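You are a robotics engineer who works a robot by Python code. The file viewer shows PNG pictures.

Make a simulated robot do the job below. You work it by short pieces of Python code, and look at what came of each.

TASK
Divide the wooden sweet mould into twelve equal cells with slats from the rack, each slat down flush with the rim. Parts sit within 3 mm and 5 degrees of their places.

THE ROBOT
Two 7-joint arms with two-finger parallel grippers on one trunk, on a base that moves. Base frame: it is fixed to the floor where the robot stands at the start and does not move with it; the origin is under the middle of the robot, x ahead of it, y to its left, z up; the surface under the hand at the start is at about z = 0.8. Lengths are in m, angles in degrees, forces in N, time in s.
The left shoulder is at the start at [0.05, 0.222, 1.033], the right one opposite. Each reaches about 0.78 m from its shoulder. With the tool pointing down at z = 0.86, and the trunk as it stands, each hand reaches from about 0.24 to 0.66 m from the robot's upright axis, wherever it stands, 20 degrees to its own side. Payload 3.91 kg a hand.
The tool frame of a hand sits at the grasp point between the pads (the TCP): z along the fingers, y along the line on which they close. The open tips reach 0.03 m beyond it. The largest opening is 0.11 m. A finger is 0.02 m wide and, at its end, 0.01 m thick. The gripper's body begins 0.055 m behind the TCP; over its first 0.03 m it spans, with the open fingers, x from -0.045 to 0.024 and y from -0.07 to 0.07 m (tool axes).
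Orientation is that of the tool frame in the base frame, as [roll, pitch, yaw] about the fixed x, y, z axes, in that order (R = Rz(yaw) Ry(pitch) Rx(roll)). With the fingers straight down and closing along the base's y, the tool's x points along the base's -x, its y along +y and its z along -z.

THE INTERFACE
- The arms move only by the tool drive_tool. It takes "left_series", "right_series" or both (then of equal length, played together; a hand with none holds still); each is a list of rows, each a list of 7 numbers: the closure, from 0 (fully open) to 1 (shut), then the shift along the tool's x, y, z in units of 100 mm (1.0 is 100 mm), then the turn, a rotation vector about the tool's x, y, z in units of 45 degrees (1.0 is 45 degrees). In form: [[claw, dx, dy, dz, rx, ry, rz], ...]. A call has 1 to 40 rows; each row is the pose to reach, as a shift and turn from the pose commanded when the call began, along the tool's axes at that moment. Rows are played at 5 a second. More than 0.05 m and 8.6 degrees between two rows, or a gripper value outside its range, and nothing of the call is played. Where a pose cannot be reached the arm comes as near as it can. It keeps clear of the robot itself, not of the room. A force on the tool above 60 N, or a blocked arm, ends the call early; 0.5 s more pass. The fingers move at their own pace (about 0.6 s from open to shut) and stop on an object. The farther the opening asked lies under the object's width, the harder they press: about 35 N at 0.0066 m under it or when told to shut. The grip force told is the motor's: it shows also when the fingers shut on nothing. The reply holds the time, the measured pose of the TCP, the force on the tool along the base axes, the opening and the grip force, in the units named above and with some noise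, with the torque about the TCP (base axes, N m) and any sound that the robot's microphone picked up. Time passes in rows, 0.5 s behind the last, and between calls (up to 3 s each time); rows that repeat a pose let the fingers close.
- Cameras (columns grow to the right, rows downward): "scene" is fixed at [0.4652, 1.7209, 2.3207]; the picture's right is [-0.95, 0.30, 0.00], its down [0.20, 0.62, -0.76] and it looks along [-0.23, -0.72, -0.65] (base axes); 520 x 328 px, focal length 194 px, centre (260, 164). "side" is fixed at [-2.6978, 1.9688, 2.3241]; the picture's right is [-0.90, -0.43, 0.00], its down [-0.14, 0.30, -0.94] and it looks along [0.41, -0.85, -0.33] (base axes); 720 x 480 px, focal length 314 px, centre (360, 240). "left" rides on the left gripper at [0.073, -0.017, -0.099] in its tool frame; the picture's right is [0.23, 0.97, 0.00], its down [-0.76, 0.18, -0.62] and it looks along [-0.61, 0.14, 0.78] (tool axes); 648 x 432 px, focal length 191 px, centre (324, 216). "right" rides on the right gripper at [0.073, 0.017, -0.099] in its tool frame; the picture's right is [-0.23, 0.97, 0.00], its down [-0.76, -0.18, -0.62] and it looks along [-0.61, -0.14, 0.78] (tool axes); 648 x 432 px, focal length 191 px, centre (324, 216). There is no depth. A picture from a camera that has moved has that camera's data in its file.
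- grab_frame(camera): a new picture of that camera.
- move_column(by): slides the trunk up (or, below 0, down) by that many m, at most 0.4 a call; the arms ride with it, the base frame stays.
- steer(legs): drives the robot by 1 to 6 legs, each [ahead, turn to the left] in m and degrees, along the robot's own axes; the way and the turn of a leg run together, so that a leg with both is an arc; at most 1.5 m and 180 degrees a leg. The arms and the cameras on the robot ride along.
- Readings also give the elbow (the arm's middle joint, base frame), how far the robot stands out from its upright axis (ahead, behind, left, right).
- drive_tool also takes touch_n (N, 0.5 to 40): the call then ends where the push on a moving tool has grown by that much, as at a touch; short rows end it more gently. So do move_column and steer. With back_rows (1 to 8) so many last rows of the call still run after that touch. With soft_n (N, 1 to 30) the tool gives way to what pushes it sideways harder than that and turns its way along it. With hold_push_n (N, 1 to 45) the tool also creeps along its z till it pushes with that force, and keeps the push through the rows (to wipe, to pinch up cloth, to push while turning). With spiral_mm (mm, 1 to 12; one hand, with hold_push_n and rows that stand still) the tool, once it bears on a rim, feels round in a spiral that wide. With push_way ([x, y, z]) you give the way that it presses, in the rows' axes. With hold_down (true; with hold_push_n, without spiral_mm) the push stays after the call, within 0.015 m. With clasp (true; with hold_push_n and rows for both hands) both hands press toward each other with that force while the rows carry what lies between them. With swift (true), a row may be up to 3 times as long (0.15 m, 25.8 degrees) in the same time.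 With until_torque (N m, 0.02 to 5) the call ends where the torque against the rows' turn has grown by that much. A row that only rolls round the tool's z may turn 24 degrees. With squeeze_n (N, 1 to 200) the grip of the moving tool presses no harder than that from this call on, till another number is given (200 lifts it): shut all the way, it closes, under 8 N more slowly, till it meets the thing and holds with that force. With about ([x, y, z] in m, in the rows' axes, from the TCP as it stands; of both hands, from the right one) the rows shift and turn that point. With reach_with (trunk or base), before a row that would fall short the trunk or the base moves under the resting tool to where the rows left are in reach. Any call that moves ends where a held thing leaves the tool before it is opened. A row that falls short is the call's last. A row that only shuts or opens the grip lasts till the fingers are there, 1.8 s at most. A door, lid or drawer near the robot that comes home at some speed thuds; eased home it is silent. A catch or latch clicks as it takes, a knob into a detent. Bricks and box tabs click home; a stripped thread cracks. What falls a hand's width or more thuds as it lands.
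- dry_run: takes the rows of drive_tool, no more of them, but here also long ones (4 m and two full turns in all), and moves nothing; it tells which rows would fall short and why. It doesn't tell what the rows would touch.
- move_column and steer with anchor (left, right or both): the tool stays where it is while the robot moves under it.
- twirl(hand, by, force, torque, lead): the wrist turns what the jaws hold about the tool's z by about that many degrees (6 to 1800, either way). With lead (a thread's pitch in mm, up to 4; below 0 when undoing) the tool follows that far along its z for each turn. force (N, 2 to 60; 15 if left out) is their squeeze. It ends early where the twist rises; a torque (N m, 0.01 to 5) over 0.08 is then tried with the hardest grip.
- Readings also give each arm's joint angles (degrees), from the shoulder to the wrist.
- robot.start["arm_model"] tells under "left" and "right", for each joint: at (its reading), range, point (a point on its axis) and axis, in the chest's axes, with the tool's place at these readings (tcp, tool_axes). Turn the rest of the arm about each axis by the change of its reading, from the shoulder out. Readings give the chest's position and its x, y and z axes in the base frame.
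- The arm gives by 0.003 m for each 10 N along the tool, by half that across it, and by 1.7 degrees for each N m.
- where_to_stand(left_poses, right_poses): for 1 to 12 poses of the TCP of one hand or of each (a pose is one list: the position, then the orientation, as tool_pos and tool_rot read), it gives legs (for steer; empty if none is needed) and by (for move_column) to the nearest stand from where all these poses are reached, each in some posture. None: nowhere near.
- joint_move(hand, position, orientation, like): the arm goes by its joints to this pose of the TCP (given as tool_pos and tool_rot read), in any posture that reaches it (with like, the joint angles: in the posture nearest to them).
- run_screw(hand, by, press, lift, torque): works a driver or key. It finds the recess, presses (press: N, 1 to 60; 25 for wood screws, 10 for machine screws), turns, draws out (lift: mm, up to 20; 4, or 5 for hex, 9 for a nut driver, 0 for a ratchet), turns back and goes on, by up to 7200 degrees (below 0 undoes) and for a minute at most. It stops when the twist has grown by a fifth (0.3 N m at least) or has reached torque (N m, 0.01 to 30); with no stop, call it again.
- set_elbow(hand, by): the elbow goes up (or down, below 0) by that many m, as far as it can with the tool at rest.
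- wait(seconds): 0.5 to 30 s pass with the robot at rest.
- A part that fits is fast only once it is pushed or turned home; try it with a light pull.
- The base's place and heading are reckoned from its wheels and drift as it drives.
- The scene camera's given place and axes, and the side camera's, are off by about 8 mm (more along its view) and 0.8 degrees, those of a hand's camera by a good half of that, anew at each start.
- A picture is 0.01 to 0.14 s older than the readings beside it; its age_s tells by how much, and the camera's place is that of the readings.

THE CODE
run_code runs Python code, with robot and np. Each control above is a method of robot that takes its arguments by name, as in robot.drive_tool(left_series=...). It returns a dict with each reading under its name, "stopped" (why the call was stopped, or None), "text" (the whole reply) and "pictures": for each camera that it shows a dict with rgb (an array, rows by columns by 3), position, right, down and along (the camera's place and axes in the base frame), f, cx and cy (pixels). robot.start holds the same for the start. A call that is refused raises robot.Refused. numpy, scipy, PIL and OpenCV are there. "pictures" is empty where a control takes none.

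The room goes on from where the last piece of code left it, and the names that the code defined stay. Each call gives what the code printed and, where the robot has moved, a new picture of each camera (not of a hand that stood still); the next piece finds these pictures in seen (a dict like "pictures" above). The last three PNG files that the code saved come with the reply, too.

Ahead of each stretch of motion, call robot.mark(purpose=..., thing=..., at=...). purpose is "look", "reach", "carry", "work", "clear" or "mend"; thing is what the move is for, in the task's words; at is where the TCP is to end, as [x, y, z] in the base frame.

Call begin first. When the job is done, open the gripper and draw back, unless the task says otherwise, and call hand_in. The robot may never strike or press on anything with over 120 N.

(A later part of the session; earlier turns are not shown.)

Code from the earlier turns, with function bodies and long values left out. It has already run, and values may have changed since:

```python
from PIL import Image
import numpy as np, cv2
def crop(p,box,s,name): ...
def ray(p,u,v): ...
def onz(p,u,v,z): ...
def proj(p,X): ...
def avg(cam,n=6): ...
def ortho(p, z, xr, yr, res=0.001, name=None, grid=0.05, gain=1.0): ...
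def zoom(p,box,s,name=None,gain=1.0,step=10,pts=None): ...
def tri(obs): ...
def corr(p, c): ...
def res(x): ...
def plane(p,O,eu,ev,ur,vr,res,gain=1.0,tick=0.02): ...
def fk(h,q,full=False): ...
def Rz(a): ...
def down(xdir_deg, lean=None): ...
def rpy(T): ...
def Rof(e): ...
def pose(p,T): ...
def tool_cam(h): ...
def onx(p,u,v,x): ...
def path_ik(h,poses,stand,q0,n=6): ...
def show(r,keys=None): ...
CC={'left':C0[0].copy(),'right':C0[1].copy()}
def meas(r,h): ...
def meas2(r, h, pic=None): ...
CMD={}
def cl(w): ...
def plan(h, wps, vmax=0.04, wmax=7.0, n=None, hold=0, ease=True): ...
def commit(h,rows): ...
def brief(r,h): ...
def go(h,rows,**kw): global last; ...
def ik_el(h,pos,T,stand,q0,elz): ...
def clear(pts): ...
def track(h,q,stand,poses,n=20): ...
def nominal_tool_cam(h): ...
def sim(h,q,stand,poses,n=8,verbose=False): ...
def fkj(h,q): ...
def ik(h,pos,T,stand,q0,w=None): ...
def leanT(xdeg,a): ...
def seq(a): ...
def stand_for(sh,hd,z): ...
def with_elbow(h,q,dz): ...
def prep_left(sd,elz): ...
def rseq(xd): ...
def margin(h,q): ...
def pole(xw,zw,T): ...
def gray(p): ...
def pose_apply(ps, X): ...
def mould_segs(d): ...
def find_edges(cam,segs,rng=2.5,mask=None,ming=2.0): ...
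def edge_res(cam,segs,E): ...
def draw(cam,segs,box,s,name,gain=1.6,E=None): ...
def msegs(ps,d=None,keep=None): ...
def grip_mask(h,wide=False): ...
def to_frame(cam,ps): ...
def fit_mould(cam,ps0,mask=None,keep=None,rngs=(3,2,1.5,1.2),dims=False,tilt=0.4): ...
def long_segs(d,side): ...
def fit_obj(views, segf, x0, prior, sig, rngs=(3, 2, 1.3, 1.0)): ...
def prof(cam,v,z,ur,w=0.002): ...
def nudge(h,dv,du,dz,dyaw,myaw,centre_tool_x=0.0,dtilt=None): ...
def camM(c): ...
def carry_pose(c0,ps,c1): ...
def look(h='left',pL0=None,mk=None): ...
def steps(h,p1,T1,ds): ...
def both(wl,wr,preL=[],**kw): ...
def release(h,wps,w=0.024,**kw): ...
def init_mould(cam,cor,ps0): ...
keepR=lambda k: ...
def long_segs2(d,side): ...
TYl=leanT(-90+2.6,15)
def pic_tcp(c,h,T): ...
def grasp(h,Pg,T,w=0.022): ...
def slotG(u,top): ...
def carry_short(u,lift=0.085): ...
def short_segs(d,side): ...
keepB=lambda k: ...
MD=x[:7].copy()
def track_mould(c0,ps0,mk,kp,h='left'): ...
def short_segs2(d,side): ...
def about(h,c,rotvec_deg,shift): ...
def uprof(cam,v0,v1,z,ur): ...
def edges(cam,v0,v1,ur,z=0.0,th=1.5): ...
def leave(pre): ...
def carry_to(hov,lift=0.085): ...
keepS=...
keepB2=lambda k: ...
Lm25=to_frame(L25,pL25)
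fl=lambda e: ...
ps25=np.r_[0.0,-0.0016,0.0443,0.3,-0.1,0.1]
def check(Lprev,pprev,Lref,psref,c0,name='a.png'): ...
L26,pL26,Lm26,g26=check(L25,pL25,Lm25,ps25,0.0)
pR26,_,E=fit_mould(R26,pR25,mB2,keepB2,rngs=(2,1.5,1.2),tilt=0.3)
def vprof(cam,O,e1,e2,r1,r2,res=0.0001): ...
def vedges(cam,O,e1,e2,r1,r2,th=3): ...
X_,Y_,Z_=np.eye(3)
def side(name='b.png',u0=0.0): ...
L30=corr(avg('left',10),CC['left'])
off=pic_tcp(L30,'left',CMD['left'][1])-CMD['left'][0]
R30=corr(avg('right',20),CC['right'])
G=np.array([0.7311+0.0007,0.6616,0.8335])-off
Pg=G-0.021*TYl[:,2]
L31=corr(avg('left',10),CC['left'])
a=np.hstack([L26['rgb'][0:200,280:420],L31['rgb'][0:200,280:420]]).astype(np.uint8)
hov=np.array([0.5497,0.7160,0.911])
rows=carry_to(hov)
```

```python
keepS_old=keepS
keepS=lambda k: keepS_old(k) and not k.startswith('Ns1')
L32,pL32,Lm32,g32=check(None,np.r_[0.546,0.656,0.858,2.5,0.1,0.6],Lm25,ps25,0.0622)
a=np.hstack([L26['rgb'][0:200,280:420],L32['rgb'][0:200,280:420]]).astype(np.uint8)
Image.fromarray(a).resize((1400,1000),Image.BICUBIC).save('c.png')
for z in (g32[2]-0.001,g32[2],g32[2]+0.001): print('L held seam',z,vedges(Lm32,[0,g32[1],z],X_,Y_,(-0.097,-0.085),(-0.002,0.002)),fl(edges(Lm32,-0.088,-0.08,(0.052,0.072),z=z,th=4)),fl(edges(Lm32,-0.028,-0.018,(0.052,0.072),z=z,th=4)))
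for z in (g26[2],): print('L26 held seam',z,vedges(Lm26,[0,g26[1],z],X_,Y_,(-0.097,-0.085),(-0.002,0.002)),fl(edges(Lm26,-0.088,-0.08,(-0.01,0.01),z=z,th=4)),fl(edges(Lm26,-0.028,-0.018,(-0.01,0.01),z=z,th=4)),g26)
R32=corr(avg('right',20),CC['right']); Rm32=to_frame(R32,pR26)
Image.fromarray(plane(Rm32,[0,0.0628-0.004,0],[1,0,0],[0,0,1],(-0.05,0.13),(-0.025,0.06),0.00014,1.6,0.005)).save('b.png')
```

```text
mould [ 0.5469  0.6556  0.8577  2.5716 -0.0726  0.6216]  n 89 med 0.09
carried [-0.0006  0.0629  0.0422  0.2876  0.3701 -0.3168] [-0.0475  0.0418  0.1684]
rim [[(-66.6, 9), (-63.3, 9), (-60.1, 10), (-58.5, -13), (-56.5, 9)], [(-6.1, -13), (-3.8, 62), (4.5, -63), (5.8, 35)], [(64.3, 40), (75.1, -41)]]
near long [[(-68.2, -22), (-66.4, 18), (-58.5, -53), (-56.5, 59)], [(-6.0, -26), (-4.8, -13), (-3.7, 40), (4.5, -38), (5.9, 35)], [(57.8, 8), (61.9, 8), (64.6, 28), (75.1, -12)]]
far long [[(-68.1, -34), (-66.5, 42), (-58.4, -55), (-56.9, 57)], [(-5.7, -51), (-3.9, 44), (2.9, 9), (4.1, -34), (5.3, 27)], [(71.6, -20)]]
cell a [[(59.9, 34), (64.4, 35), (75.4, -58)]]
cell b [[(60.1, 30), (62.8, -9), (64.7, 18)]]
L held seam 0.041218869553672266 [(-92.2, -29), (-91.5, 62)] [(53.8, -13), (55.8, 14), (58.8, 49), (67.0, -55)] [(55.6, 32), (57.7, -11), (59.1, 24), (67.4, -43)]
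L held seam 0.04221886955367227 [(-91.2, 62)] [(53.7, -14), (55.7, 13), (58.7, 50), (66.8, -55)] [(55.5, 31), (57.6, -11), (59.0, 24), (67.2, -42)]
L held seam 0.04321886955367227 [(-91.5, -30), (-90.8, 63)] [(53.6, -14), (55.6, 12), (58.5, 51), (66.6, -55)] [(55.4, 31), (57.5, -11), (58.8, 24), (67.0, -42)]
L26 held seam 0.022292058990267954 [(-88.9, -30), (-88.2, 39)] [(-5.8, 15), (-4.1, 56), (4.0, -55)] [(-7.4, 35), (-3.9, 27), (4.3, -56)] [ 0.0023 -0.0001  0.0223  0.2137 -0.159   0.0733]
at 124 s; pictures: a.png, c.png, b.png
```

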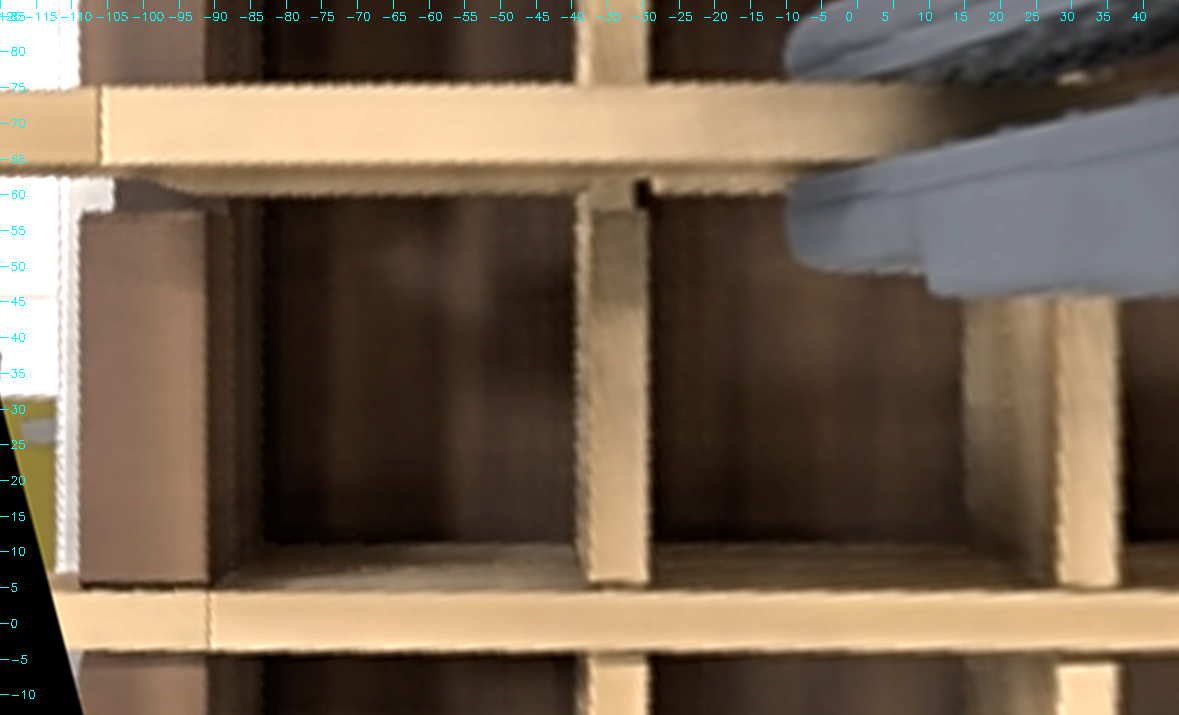

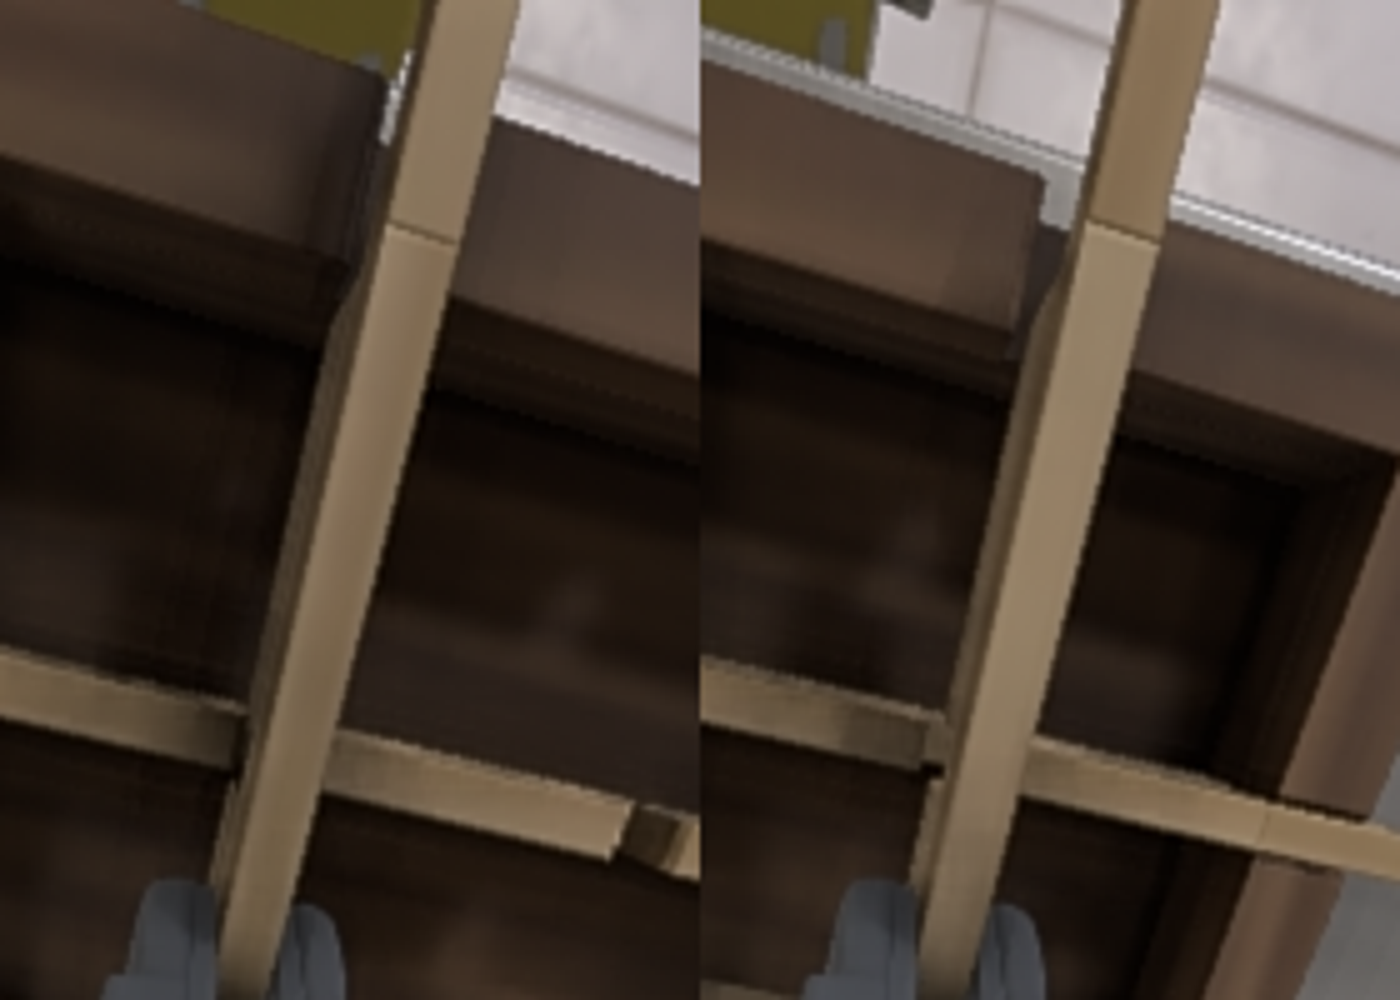

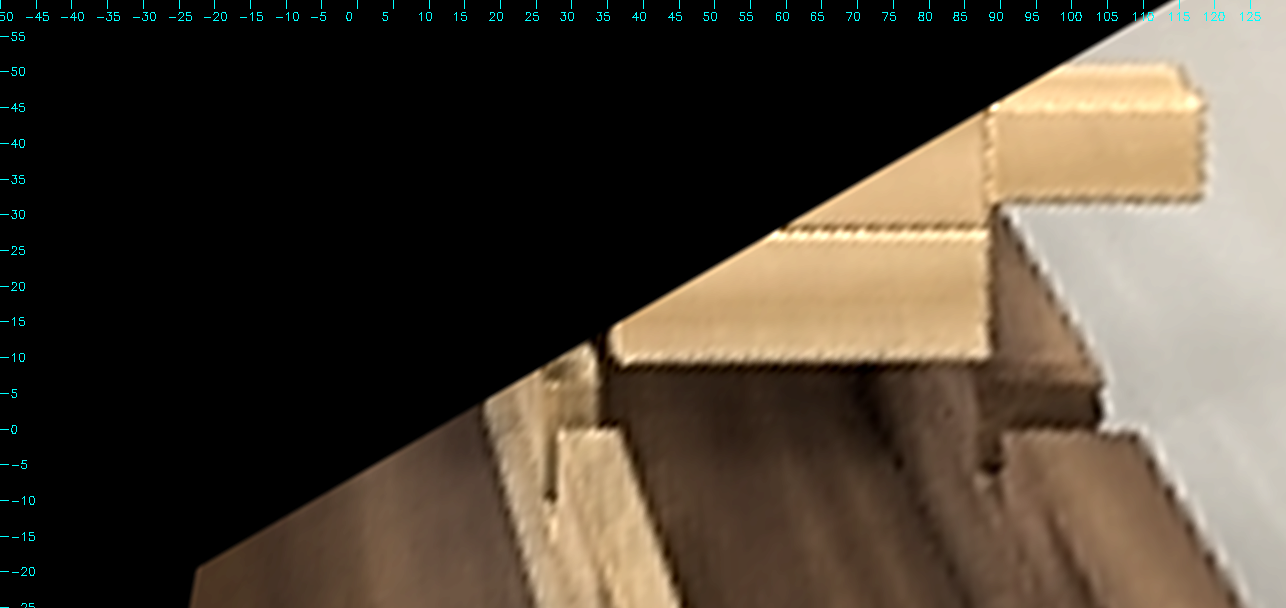

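```python
p1,T1=nudge('left',0.0,-0.0003,0,-0.2,2.6)
robot.mark(purpose='carry',thing='third short slat into the left slots of the mould',at=list(map(float,p1+[0,0,-0.044])))
ds=np.r_[0.001,0.003,0.005,0.007,0.009,0.0115,0.014,0.0165,0.0185]
r=go('left',steps('left',p1,T1,ds),touch_n=7)
L33,pL33,Lm33,g33=check(L32,pL32,Lm25,ps25,0.0622)
for z in (g33[2],): print('L held seam',z,vedges(Lm33,[0,g33[1],z],X_,Y_,(-0.097,-0.085),(-0.002,0.002)),fl(edges(Lm33,-0.088,-0.08,(0.052,0.072),z=z,th=4)),fl(edges(Lm33,-0.028,-0.018,(0.052,0.072),z=z,th=4)))
R33=corr(avg('right',20),CC['right']); Rm33=to_frame(R33,pR26)
Image.fromarray(plane(Rm33,[0,0.0628-0.004,0],[1,0,0],[0,0,1],(-0.05,0.13),(-0.025,0.06),0.00014,1.6,0.005)).save('b.png')
print('R end',vedges(Rm33,[0,0.0588,0],X_,Z_,(0.085,0.097),(0.002,0.008),th=10),'wall',vedges(Rm33,[0,0,0],X_,Y_,(0.085,0.113),(0.04,0.05)),'long',vedges(Rm33,[0,0,0],X_,Y_,(0.025,0.042),(0.04,0.05),th=15))
```

```text
left t 125.8 stopped None pos [0.5482, 0.7172, 0.8927] rot [179.2, -14.7, -177.4] F [0.1, -0.7, -1.4] M [0.0, -0.04, 0.02] w 0.0071 g 34.8 
  q [61.0, 63.2, -68.6, 138.6, 92.2, -100.2, 78.6] elbow [0.4959, 0.9848, 1.0485] chest [0.2985, 0.5124, 1.1167] cmd [0.5497 0.7157 0.8925] [ 179.38  -15.   -177.34]
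   left joints allow a turn about the tool's z of [250.0, -90.0]
mould [ 0.5469  0.656   0.858   2.6432 -0.0687  0.7555]  n 83 med 0.096
carried [ 0.0008  0.0619  0.0242 -0.1719  0.3831 -0.3416] [-0.0464  0.0412  0.1505]
rim [[], [(-6.0, -10), (-3.7, 52), (-0.2, 9), (3.3, 10), (4.6, -52), (5.8, 31)], [(57.8, 21), (61.7, 41), (71.4, -46)]]
near long [[(-67.8, -20), (-66.1, 17), (-58.2, -50), (-56.2, 48)], [(-5.5, -31), (-3.6, 40), (4.4, -51), (6.1, 30)], [(56.8, -9), (59.2, 16), (61.6, 40), (71.2, -24)]]
far long [[(-68.1, -32), (-66.3, 37), (-58.2, -55), (-56.8, 60)], [(-5.5, -36), (-3.8, 30), (3.1, 10), (4.3, -47), (5.6, 34)], [(68.7, -13), (71.0, 15), (74.1, -22)]]
cell a [[(57.6, 31), (61.7, 42), (71.5, -65)]]
cell b [[(57.4, 29), (59.9, -8), (61.5, 36), (71.4, -52)]]
L held seam 0.02424832353095374 [(-89.8, 59)] [(55.3, 11), (58.4, 57), (66.6, -67)] [(54.8, 31), (56.9, -10), (58.2, 38), (66.5, -55)]
R end [(90.4, -49)] wall [(88.7, -5), (90.8, 11), (106.9, -6), (109.0, 26), (111.1, -5)] long [(28.3, 22), (36.4, -34)]
at 126 s; pictures: scene, left, side, a.png, b.png
```

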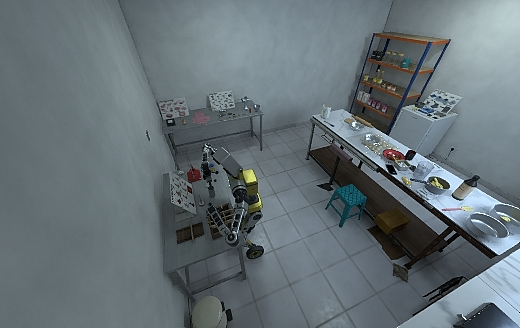

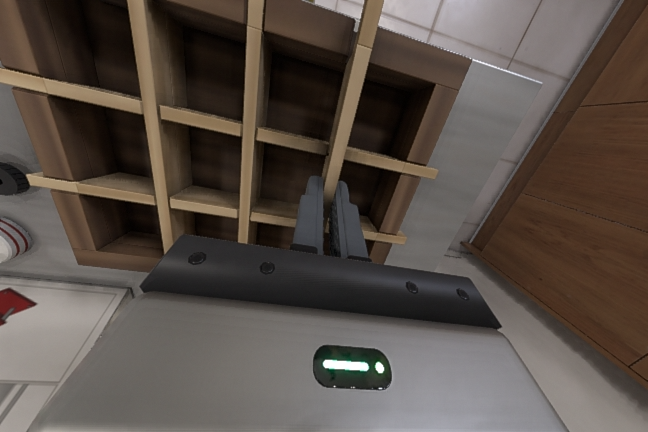

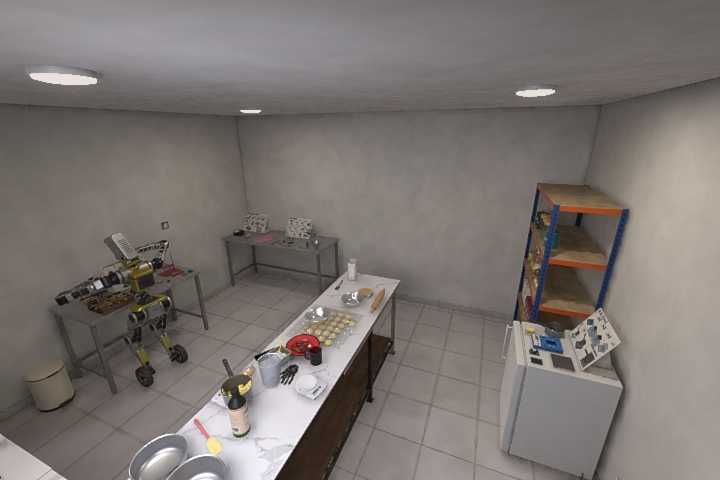

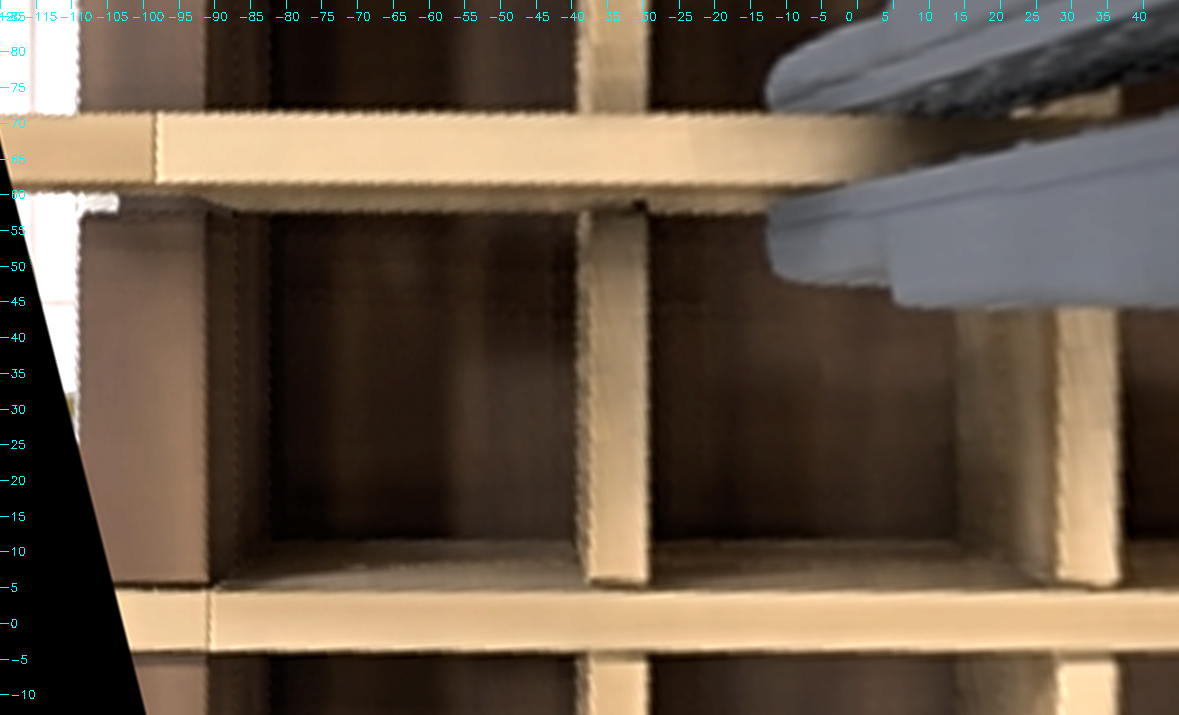

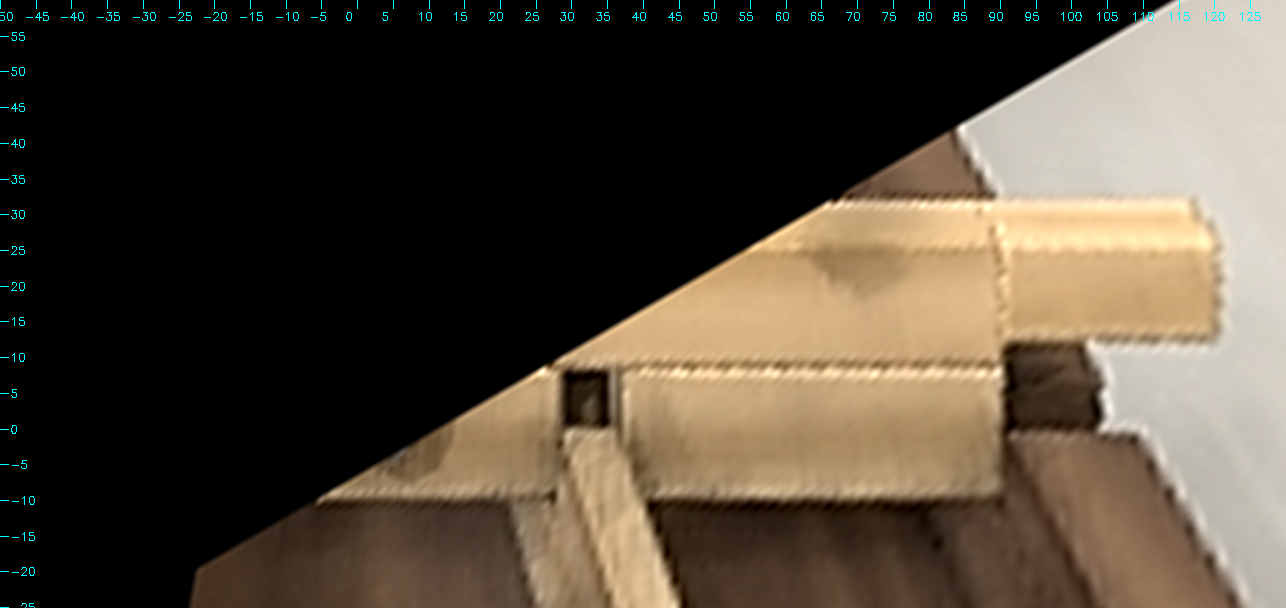

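```python
p1,T1=nudge('left',-0.0009,0.0005,0,0.12,2.6)
robot.mark(purpose='carry',thing='third short slat down flush in the left slots',at=list(map(float,p1+[0,0,-0.0245])))
ds=np.r_[0.0003,0.001,0.002,0.0032,0.0045,0.006,0.0075,0.009,0.011,0.013,0.015,0.017,0.019,0.021,0.023,0.0245,0.026,0.0275]
r=go('left',steps('left',p1,T1,ds),touch_n=7)
L34,pL34,Lm34,g34=check(L33,pL33,Lm25,ps25,0.0622)
for z in (g34[2],): print('L held seam',z,vedges(Lm34,[0,g34[1],z],X_,Y_,(-0.097,-0.085),(-0.002,0.002)),fl(edges(Lm34,-0.088,-0.08,(0.052,0.072),z=z,th=4)),fl(edges(Lm34,-0.028,-0.018,(0.052,0.072),z=z,th=4)))
R34=corr(avg('right',20),CC['right']); Rm34=to_frame(R34,pR26)
Image.fromarray(plane(Rm34,[0,0.0628-0.004,0],[1,0,0],[0,0,1],(-0.05,0.13),(-0.025,0.06),0.00014,1.6,0.005)).save('b.png')
```

```text
left t 130.2 stopped stopped in row 18 (left hand): the force on the tool changed by as much as was asked; the commanded pose now lies on the row's line, as far along as the tool got pos [0.5467, 0.7154, 0.8682] rot [179.1, -15.1, -177.2] F [-1.0, -0.3, 1.0] M [0.02, 0.0, 0.0] w 0.0071 g 34.6 
  q [58.4, 63.1, -72.5, 137.3, 87.0, -97.0, 77.1] elbow [0.4945, 0.9846, 1.0441] chest [0.2994, 0.5119, 1.1185] cmd [0.5467 0.7154 0.8682] [ 179.1  -15.1 -177.2]
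   left joints allow a turn about the tool's z of [250.0, -90.0]
   stopped in row 18 (left hand) the force on the tool changed by as much as was asked; the commanded pose now lies on the row's line, as far along as the tool got
mould [0.5467 0.6564 0.8583 2.6708 0.0649 0.6607]  n 68 med 0.078
carried [-0.0003  0.0617 -0.0004 -0.0626  0.4504  0.0498] [-0.0465  0.0406  0.1261]
rim [[], [(3.4, 8)], [(56.5, -32), (57.9, 64), (66.1, -76), (68.3, 29)]]
near long [[(-68.3, -20), (-66.2, 17), (-58.3, -63), (-56.6, 58)], [(-5.9, -29), (-4.0, 44), (4.0, -58), (5.7, 64)], [(56.5, -42), (57.9, 50), (66.0, -53), (68.1, 43)]]
far long [[(-68.6, -32), (-66.4, 46), (-58.3, -58), (-57.0, 70)], [(-6.2, -30), (-4.3, 30), (3.8, -50), (5.3, 26)], [(68.0, 12), (72.4, -23)]]
cell a [[(54.6, 13), (57.8, 70), (66.1, -79)]]
cell b [[(54.4, 16), (57.8, 56), (66.1, -55)]]
L held seam -0.0003804229332830533 [(-91.0, 56)] [(57.9, 77), (66.2, -81)] [(54.5, 16), (57.9, 56), (66.2, -56)]
at 130 s; pictures: scene, left, side, a.png, b.png
```

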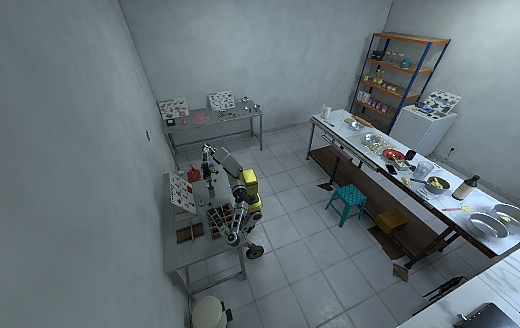

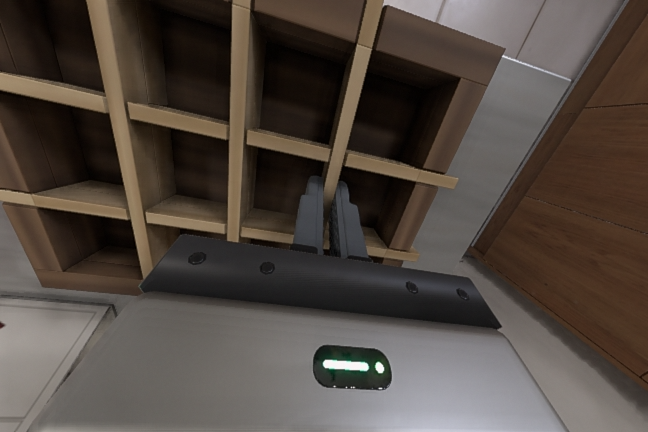

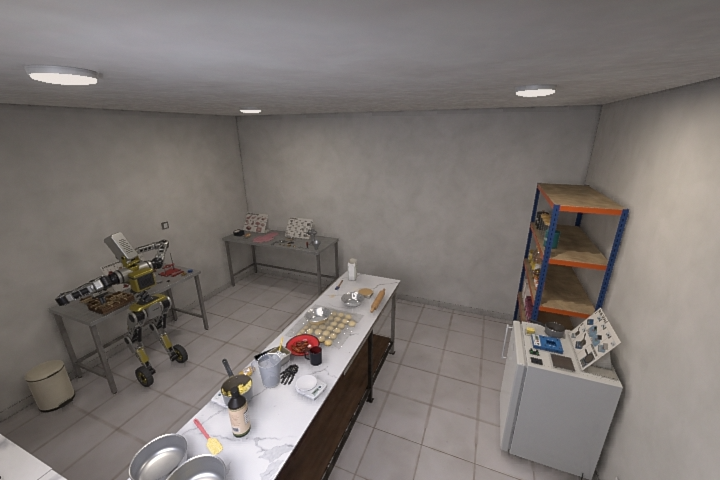

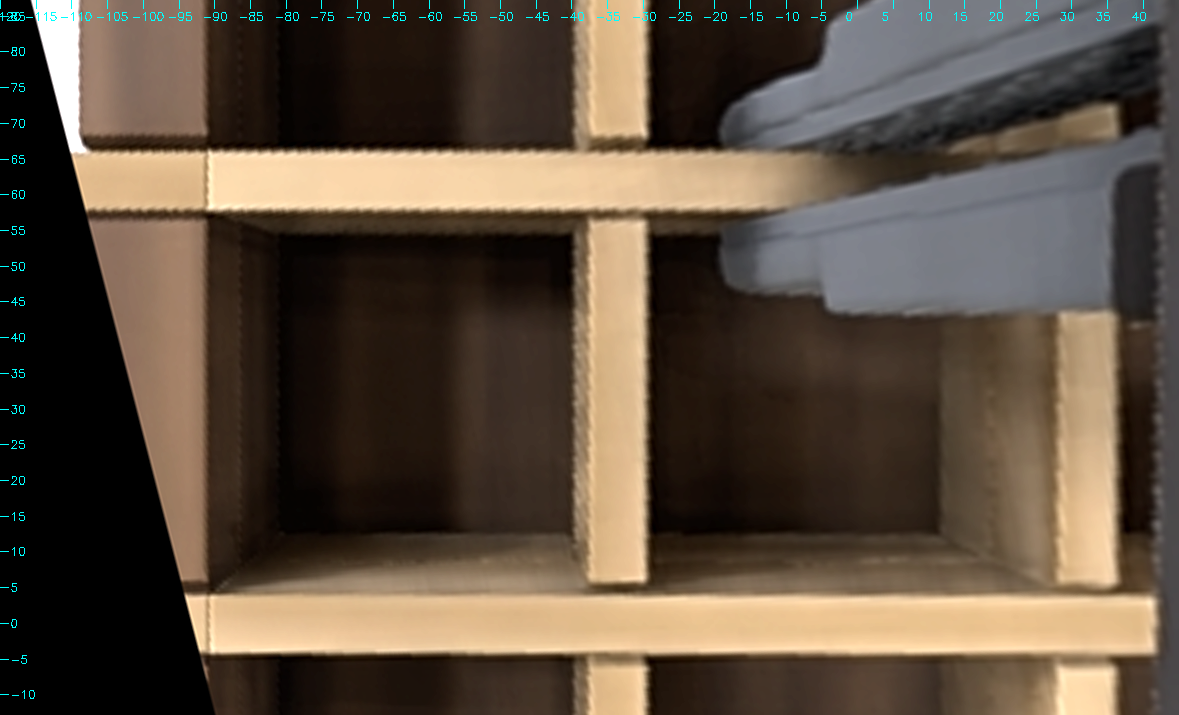

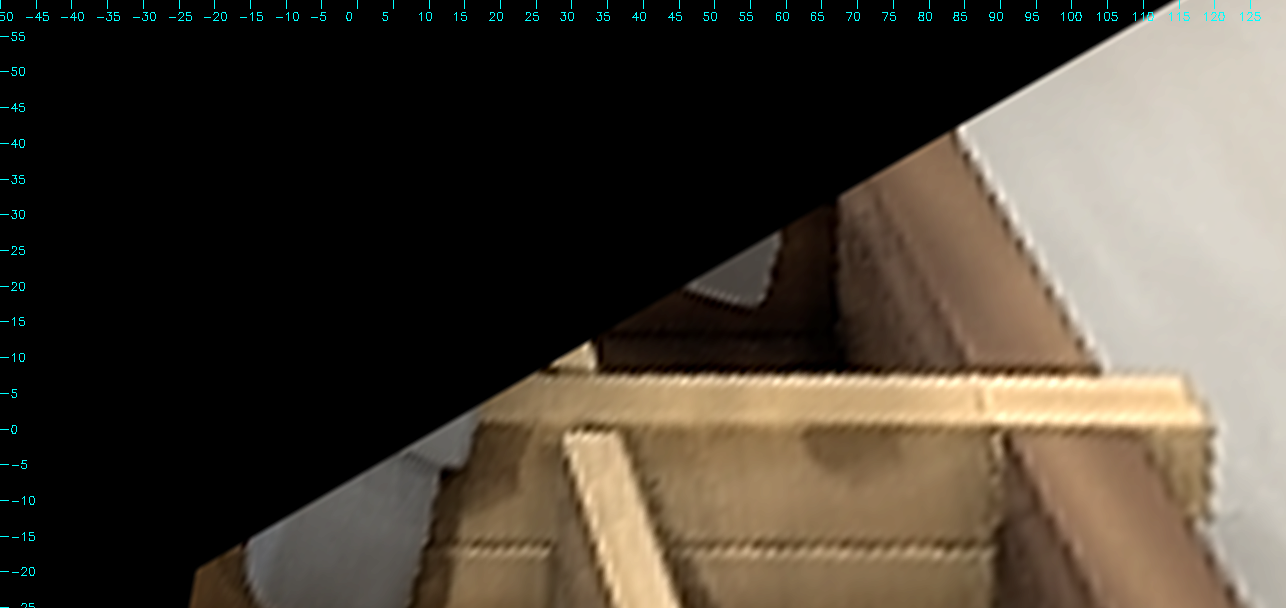

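```python
p,T=CMD['left']
for end in ([0.60,0.715,1.0],[0.62,0.715,1.01],[0.585,0.715,0.99]):
    rows=release('left',[(p+[0,0,0.036],T,cl(0.024)),(np.array(end),leanT(2.6-180,12) if False else T,cl(0.08))],vmax=0.035)
    print(end,len(rows),robot.dry_run(left_series=rows)['text'][:300])
```

```text
[0.6, 0.715, 1.0] 7 every row is in reach
[0.62, 0.715, 1.01] 7 every row is in reach
[0.585, 0.715, 0.99] 6 every row is in reach
at 130 s; pictures: scene, side
```

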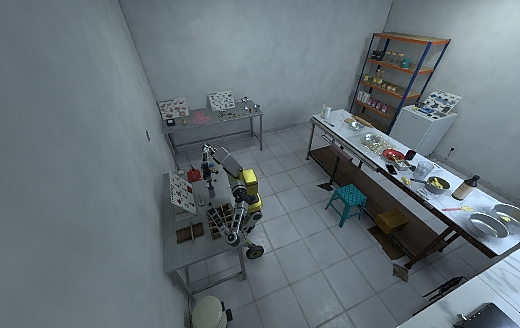

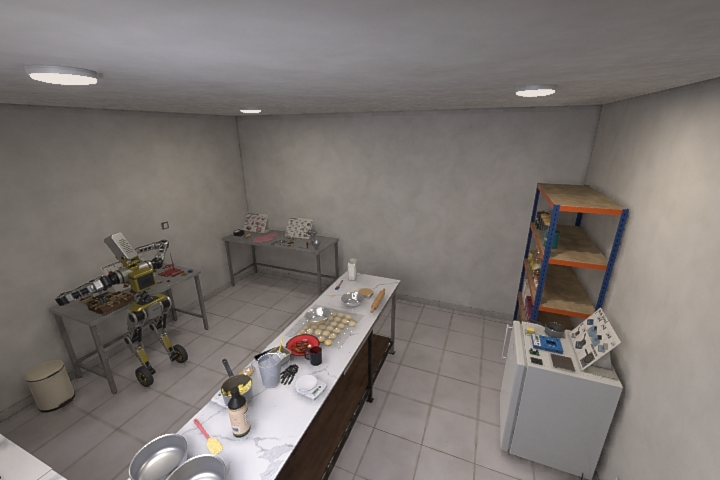

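```python
end=np.array([0.60,0.72,1.01])
rows=release('left',[(p+[0,0,0.036],T,cl(0.024)),(end,T,cl(0.09))],vmax=0.03)
robot.mark(purpose='clear',thing='third short slat and the mould',at=list(map(float,end)))
r=go('left',rows)
L35=corr(avg('left',20),CC['left']); R35=corr(avg('right',20),CC['right'])
kAll=lambda k: 's' not in k
pL35,_,E=fit_mould(L35,pL34,None,kAll,rngs=(4.5,3,1.8,1.3)); Lm35=to_frame(L35,pL35); Rm35=to_frame(R35,pR26)
print(Lm35['position'])
Image.fromarray(plane(Lm35,[0,0,0],[0,-1,0],[1,0,0],(-0.165,0.165),(-0.135,0.135),0.00028,1.6,0.02)).save('a.png')
Image.fromarray(plane(Rm35,[0,0,0],[0,-1,0],[1,0,0],(-0.165,0.165),(-0.135,0.135),0.00028,1.6,0.02)).save('b.png')
```

```text
left t 132.4 stopped None pos [0.599, 0.7237, 1.011] rot [179.4, -14.6, -177.2] F [-0.1, 0.2, -0.4] M [-0.01, -0.01, -0.02] w 0.0902 g 0.1 
  q [87.8, 59.9, -70.8, 126.3, 113.9, -109.2, 75.8] elbow [0.5269, 0.9735, 1.1215] chest [0.2989, 0.5129, 1.1196] cmd [0.6  0.72 1.01] [ 179.1  -15.1 -177.2]
   left joints allow a turn about the tool's z of [250.0, -100.0]
mould [ 0.5447  0.6553  0.8571  2.6408 -0.381   0.6909]  n 81 med 0.10200000000000001
[0.0047 0.045  0.2705]
at 132 s; pictures: scene, left, side, a.png, b.png
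```

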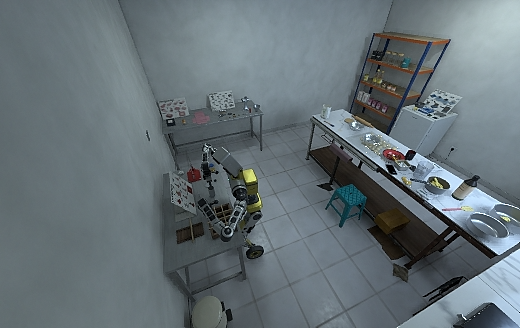

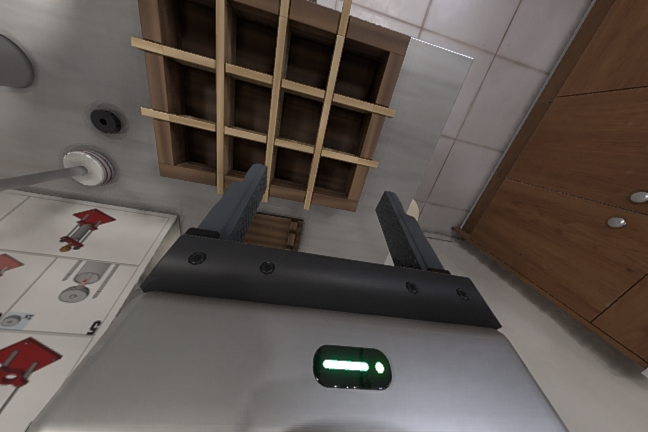

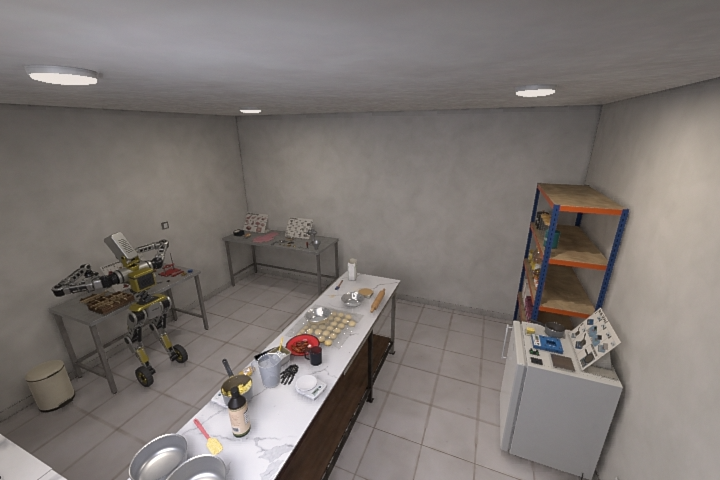

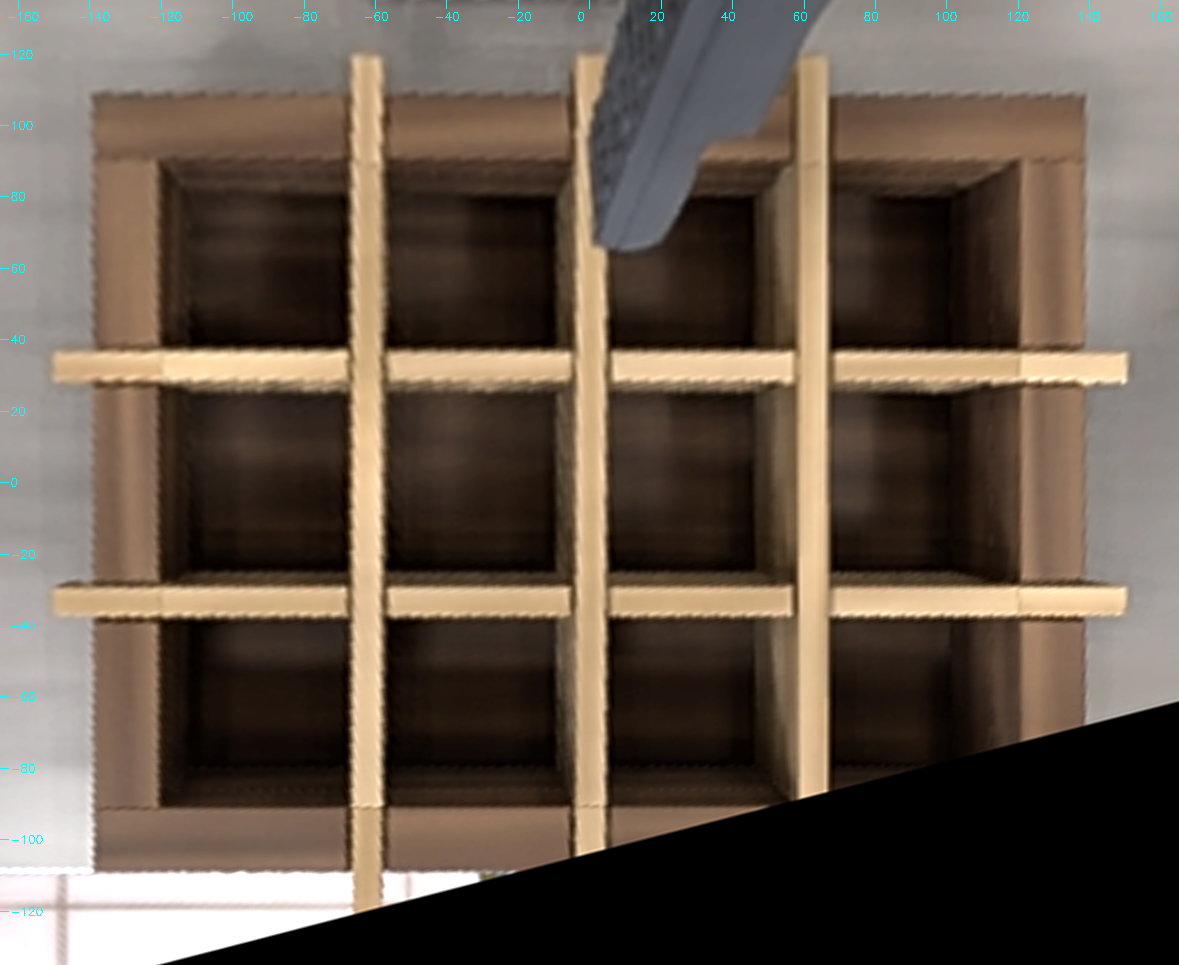

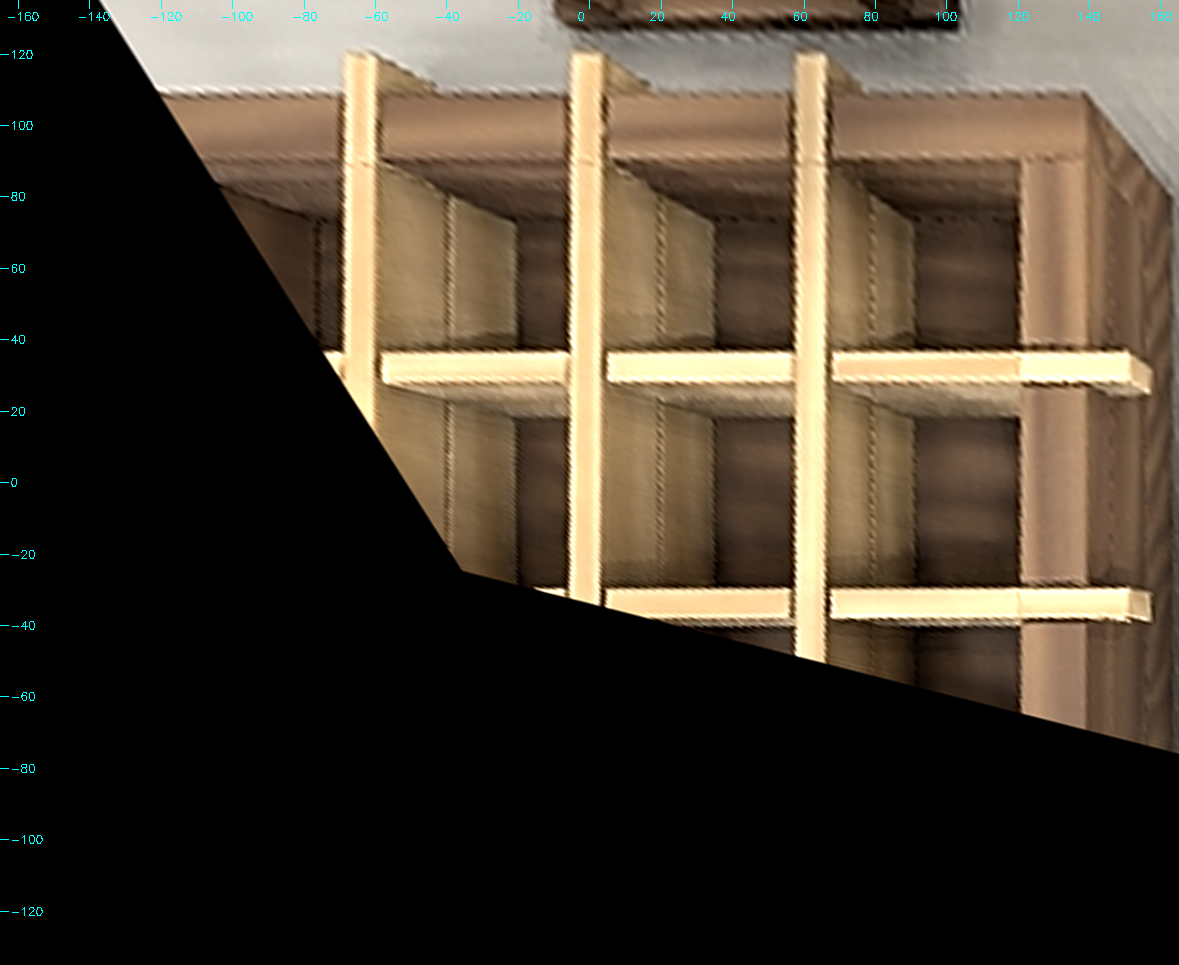

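```python
kR=lambda k: ('s' not in k) and k[0] in 'FR'
pR35,_,E=fit_mould(R35,pR26,None,kR,rngs=(2.5,1.8,1.3)); Rm35=to_frame(R35,pR35)
def top2(cam,v0,v1,c):
    e=[x for x in vedges(cam,[0,0,0],Y_,X_,(c-0.010,c+0.010),(v0,v1),th=8)]
    return e
for c in (-0.0622,0,0.0622):
    print(c,'far rim L',top2(Lm35,0.095,0.106,c)); print('     R',top2(Rm35,0.095,0.106,c))
    print('   far long L',top2(Lm35,0.030,0.035,c)); print('     R',top2(Rm35,0.030,0.035,c))
for v in (-0.0333,0.0333):
    for ur in ((-0.136,-0.124),(-0.04,-0.02),(0.124,0.136)):
        print(v,ur,'L',vedges(Lm35,[0,0,0],X_,Y_,(v-0.008,v+0.008),ur,th=15),'R',vedges(Rm35,[0,0,0],X_,Y_,(v-0.008,v+0.008),ur,th=15) if ur[0]<0 else '')
    print('seam',vedges(Lm35,[0,0,0],Y_,X_,(-0.126,-0.114),(v-0.002,v+0.002),th=5),vedges(Rm35,[0,0,0],Y_,X_,(-0.126,-0.114),(v-0.002,v+0.002),th=5),'left end',vedges(Lm35,[0,0,0],Y_,X_,(0.114,0.155),(v-0.002,v+0.002),th=8))
print('rim inner R-side',vedges(Lm35,[0,0,0],Y_,X_,(-0.126,-0.114),(-0.01,0.01),th=5),vedges(Rm35,[0,0,0],Y_,X_,(-0.126,-0.114),(-0.01,0.01),th=5))
zoom(R35,(410,0,648,200),5,'a.png',1.4);
```

```text
mould [ 0.5444  0.6528  0.8603  2.3562 -0.2292 -0.1005]  n 44 med 0.069
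-0.0622 far rim L [(-69.3, -8), (-66.6, 36), (-65.0, -10), (-58.3, -19), (-55.9, 9)]
     R [(-69.0, -21), (-66.9, 48), (-65.0, -12), (-58.8, -38), (-56.8, 20)]
   far long L [(-68.8, -24), (-66.2, 30), (-59.1, -11), (-56.8, 20)]
     R [(-68.7, -51), (-66.9, 53), (-65.2, -10), (-59.2, -13), (-57.3, 20)]
0 far rim L [(-0.4, 18), (3.7, -28), (6.0, 14)]
     R [(-7.2, -18), (-5.3, 37), (1.1, 12), (3.0, -46), (4.9, 19)]
   far long L [(-6.3, -32), (-4.2, 25), (3.7, -27), (5.3, 24)]
     R [(-8.4, 15), (-6.9, -66), (-5.0, 53), (-3.0, -10), (1.6, 10), (3.3, -27), (4.9, 25)]
0.0622 far rim L [(56.0, -9), (58.2, 27), (66.5, -26)]
     R [(55.0, -13), (57.1, 42), (59.1, -11), (63.4, 14), (65.4, -49), (67.3, 18)]
   far long L [(56.5, -20), (58.6, 24), (66.1, -20), (68.0, 24)]
     R [(53.7, 14), (55.3, -65), (57.5, 46), (65.4, -19), (69.1, -31)]
-0.0333 (-0.136, -0.124) L [(-39.0, -25), (-37.4, 53), (-29.2, -50), (-27.3, 16)] R [(-36.9, -48), (-35.5, 108), (-34.4, -28), (-27.5, -86), (-26.2, 23)]
-0.0333 (-0.04, -0.02) L [(-37.5, 40), (-29.2, -32)] R [(-37.8, 33), (-35.6, 69), (-34.5, -22), (-27.5, -82)]
-0.0333 (0.124, 0.136) L [(-39.4, -20), (-37.6, 41), (-29.3, -34)] R 
seam [(-121.1, -6), (-119.6, 6)] [(-121.1, -6), (-119.7, 12)] left end []
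0.0333 (-0.136, -0.124) L [(28.2, 44), (36.3, -36)] R [(27.9, -32), (29.5, 79), (31.1, -20), (37.6, -60), (39.7, 27)]
0.0333 (-0.04, -0.02) L [(28.4, 25), (36.6, -36)] R [(29.5, 51), (37.6, -60)]
0.0333 (0.124, 0.136) L [(28.5, 31), (36.5, -28)] R 
seam [(-120.8, -16)] [(-120.7, -18), (-119.0, 7)] left end []
rim inner R-side [(-120.8, -18)] [(-122.4, 7), (-120.7, -39), (-119.1, 8)]
at 132 s; pictures: a.png
```

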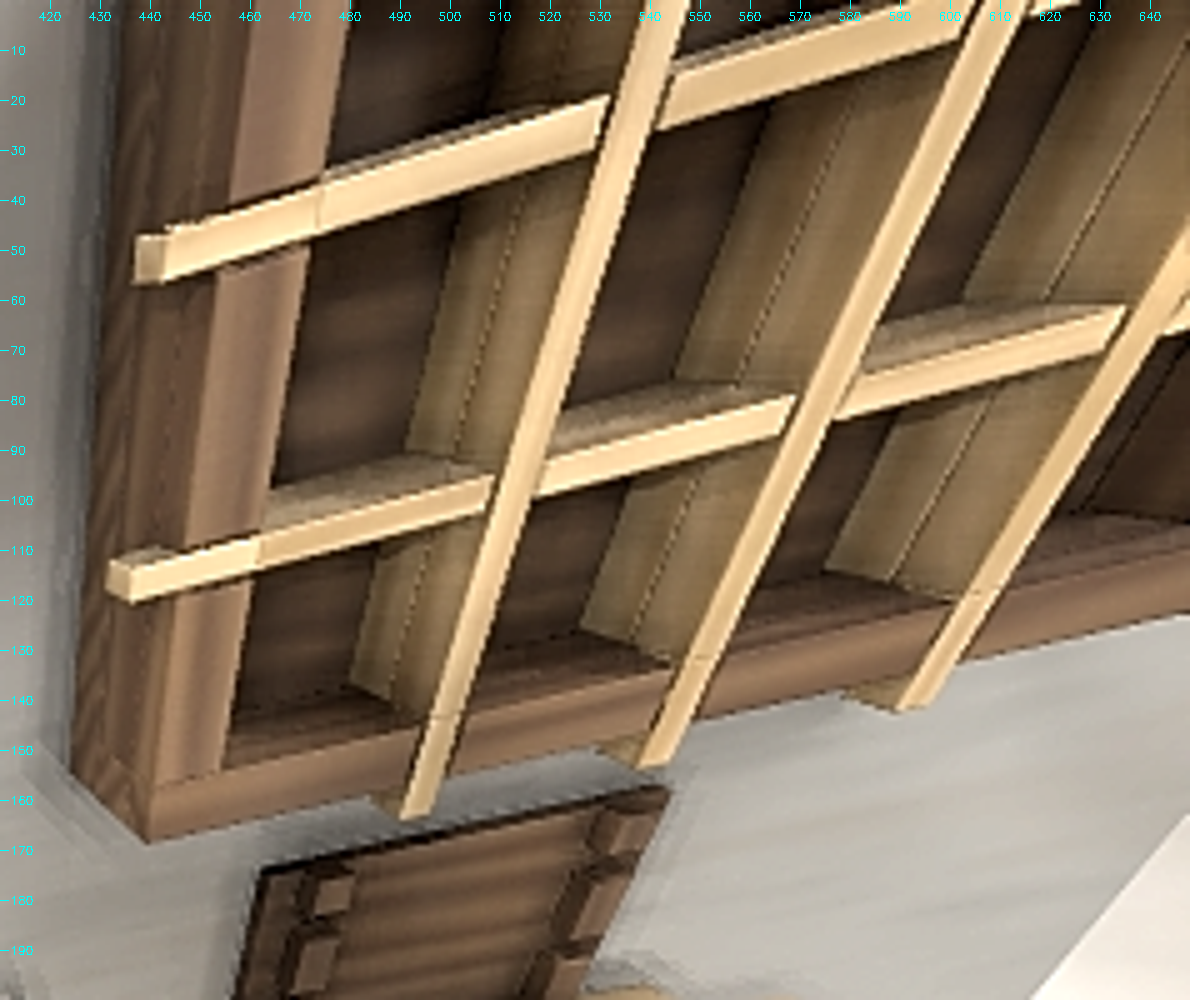

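Request:
hand_in()

```text
Handed in.
```

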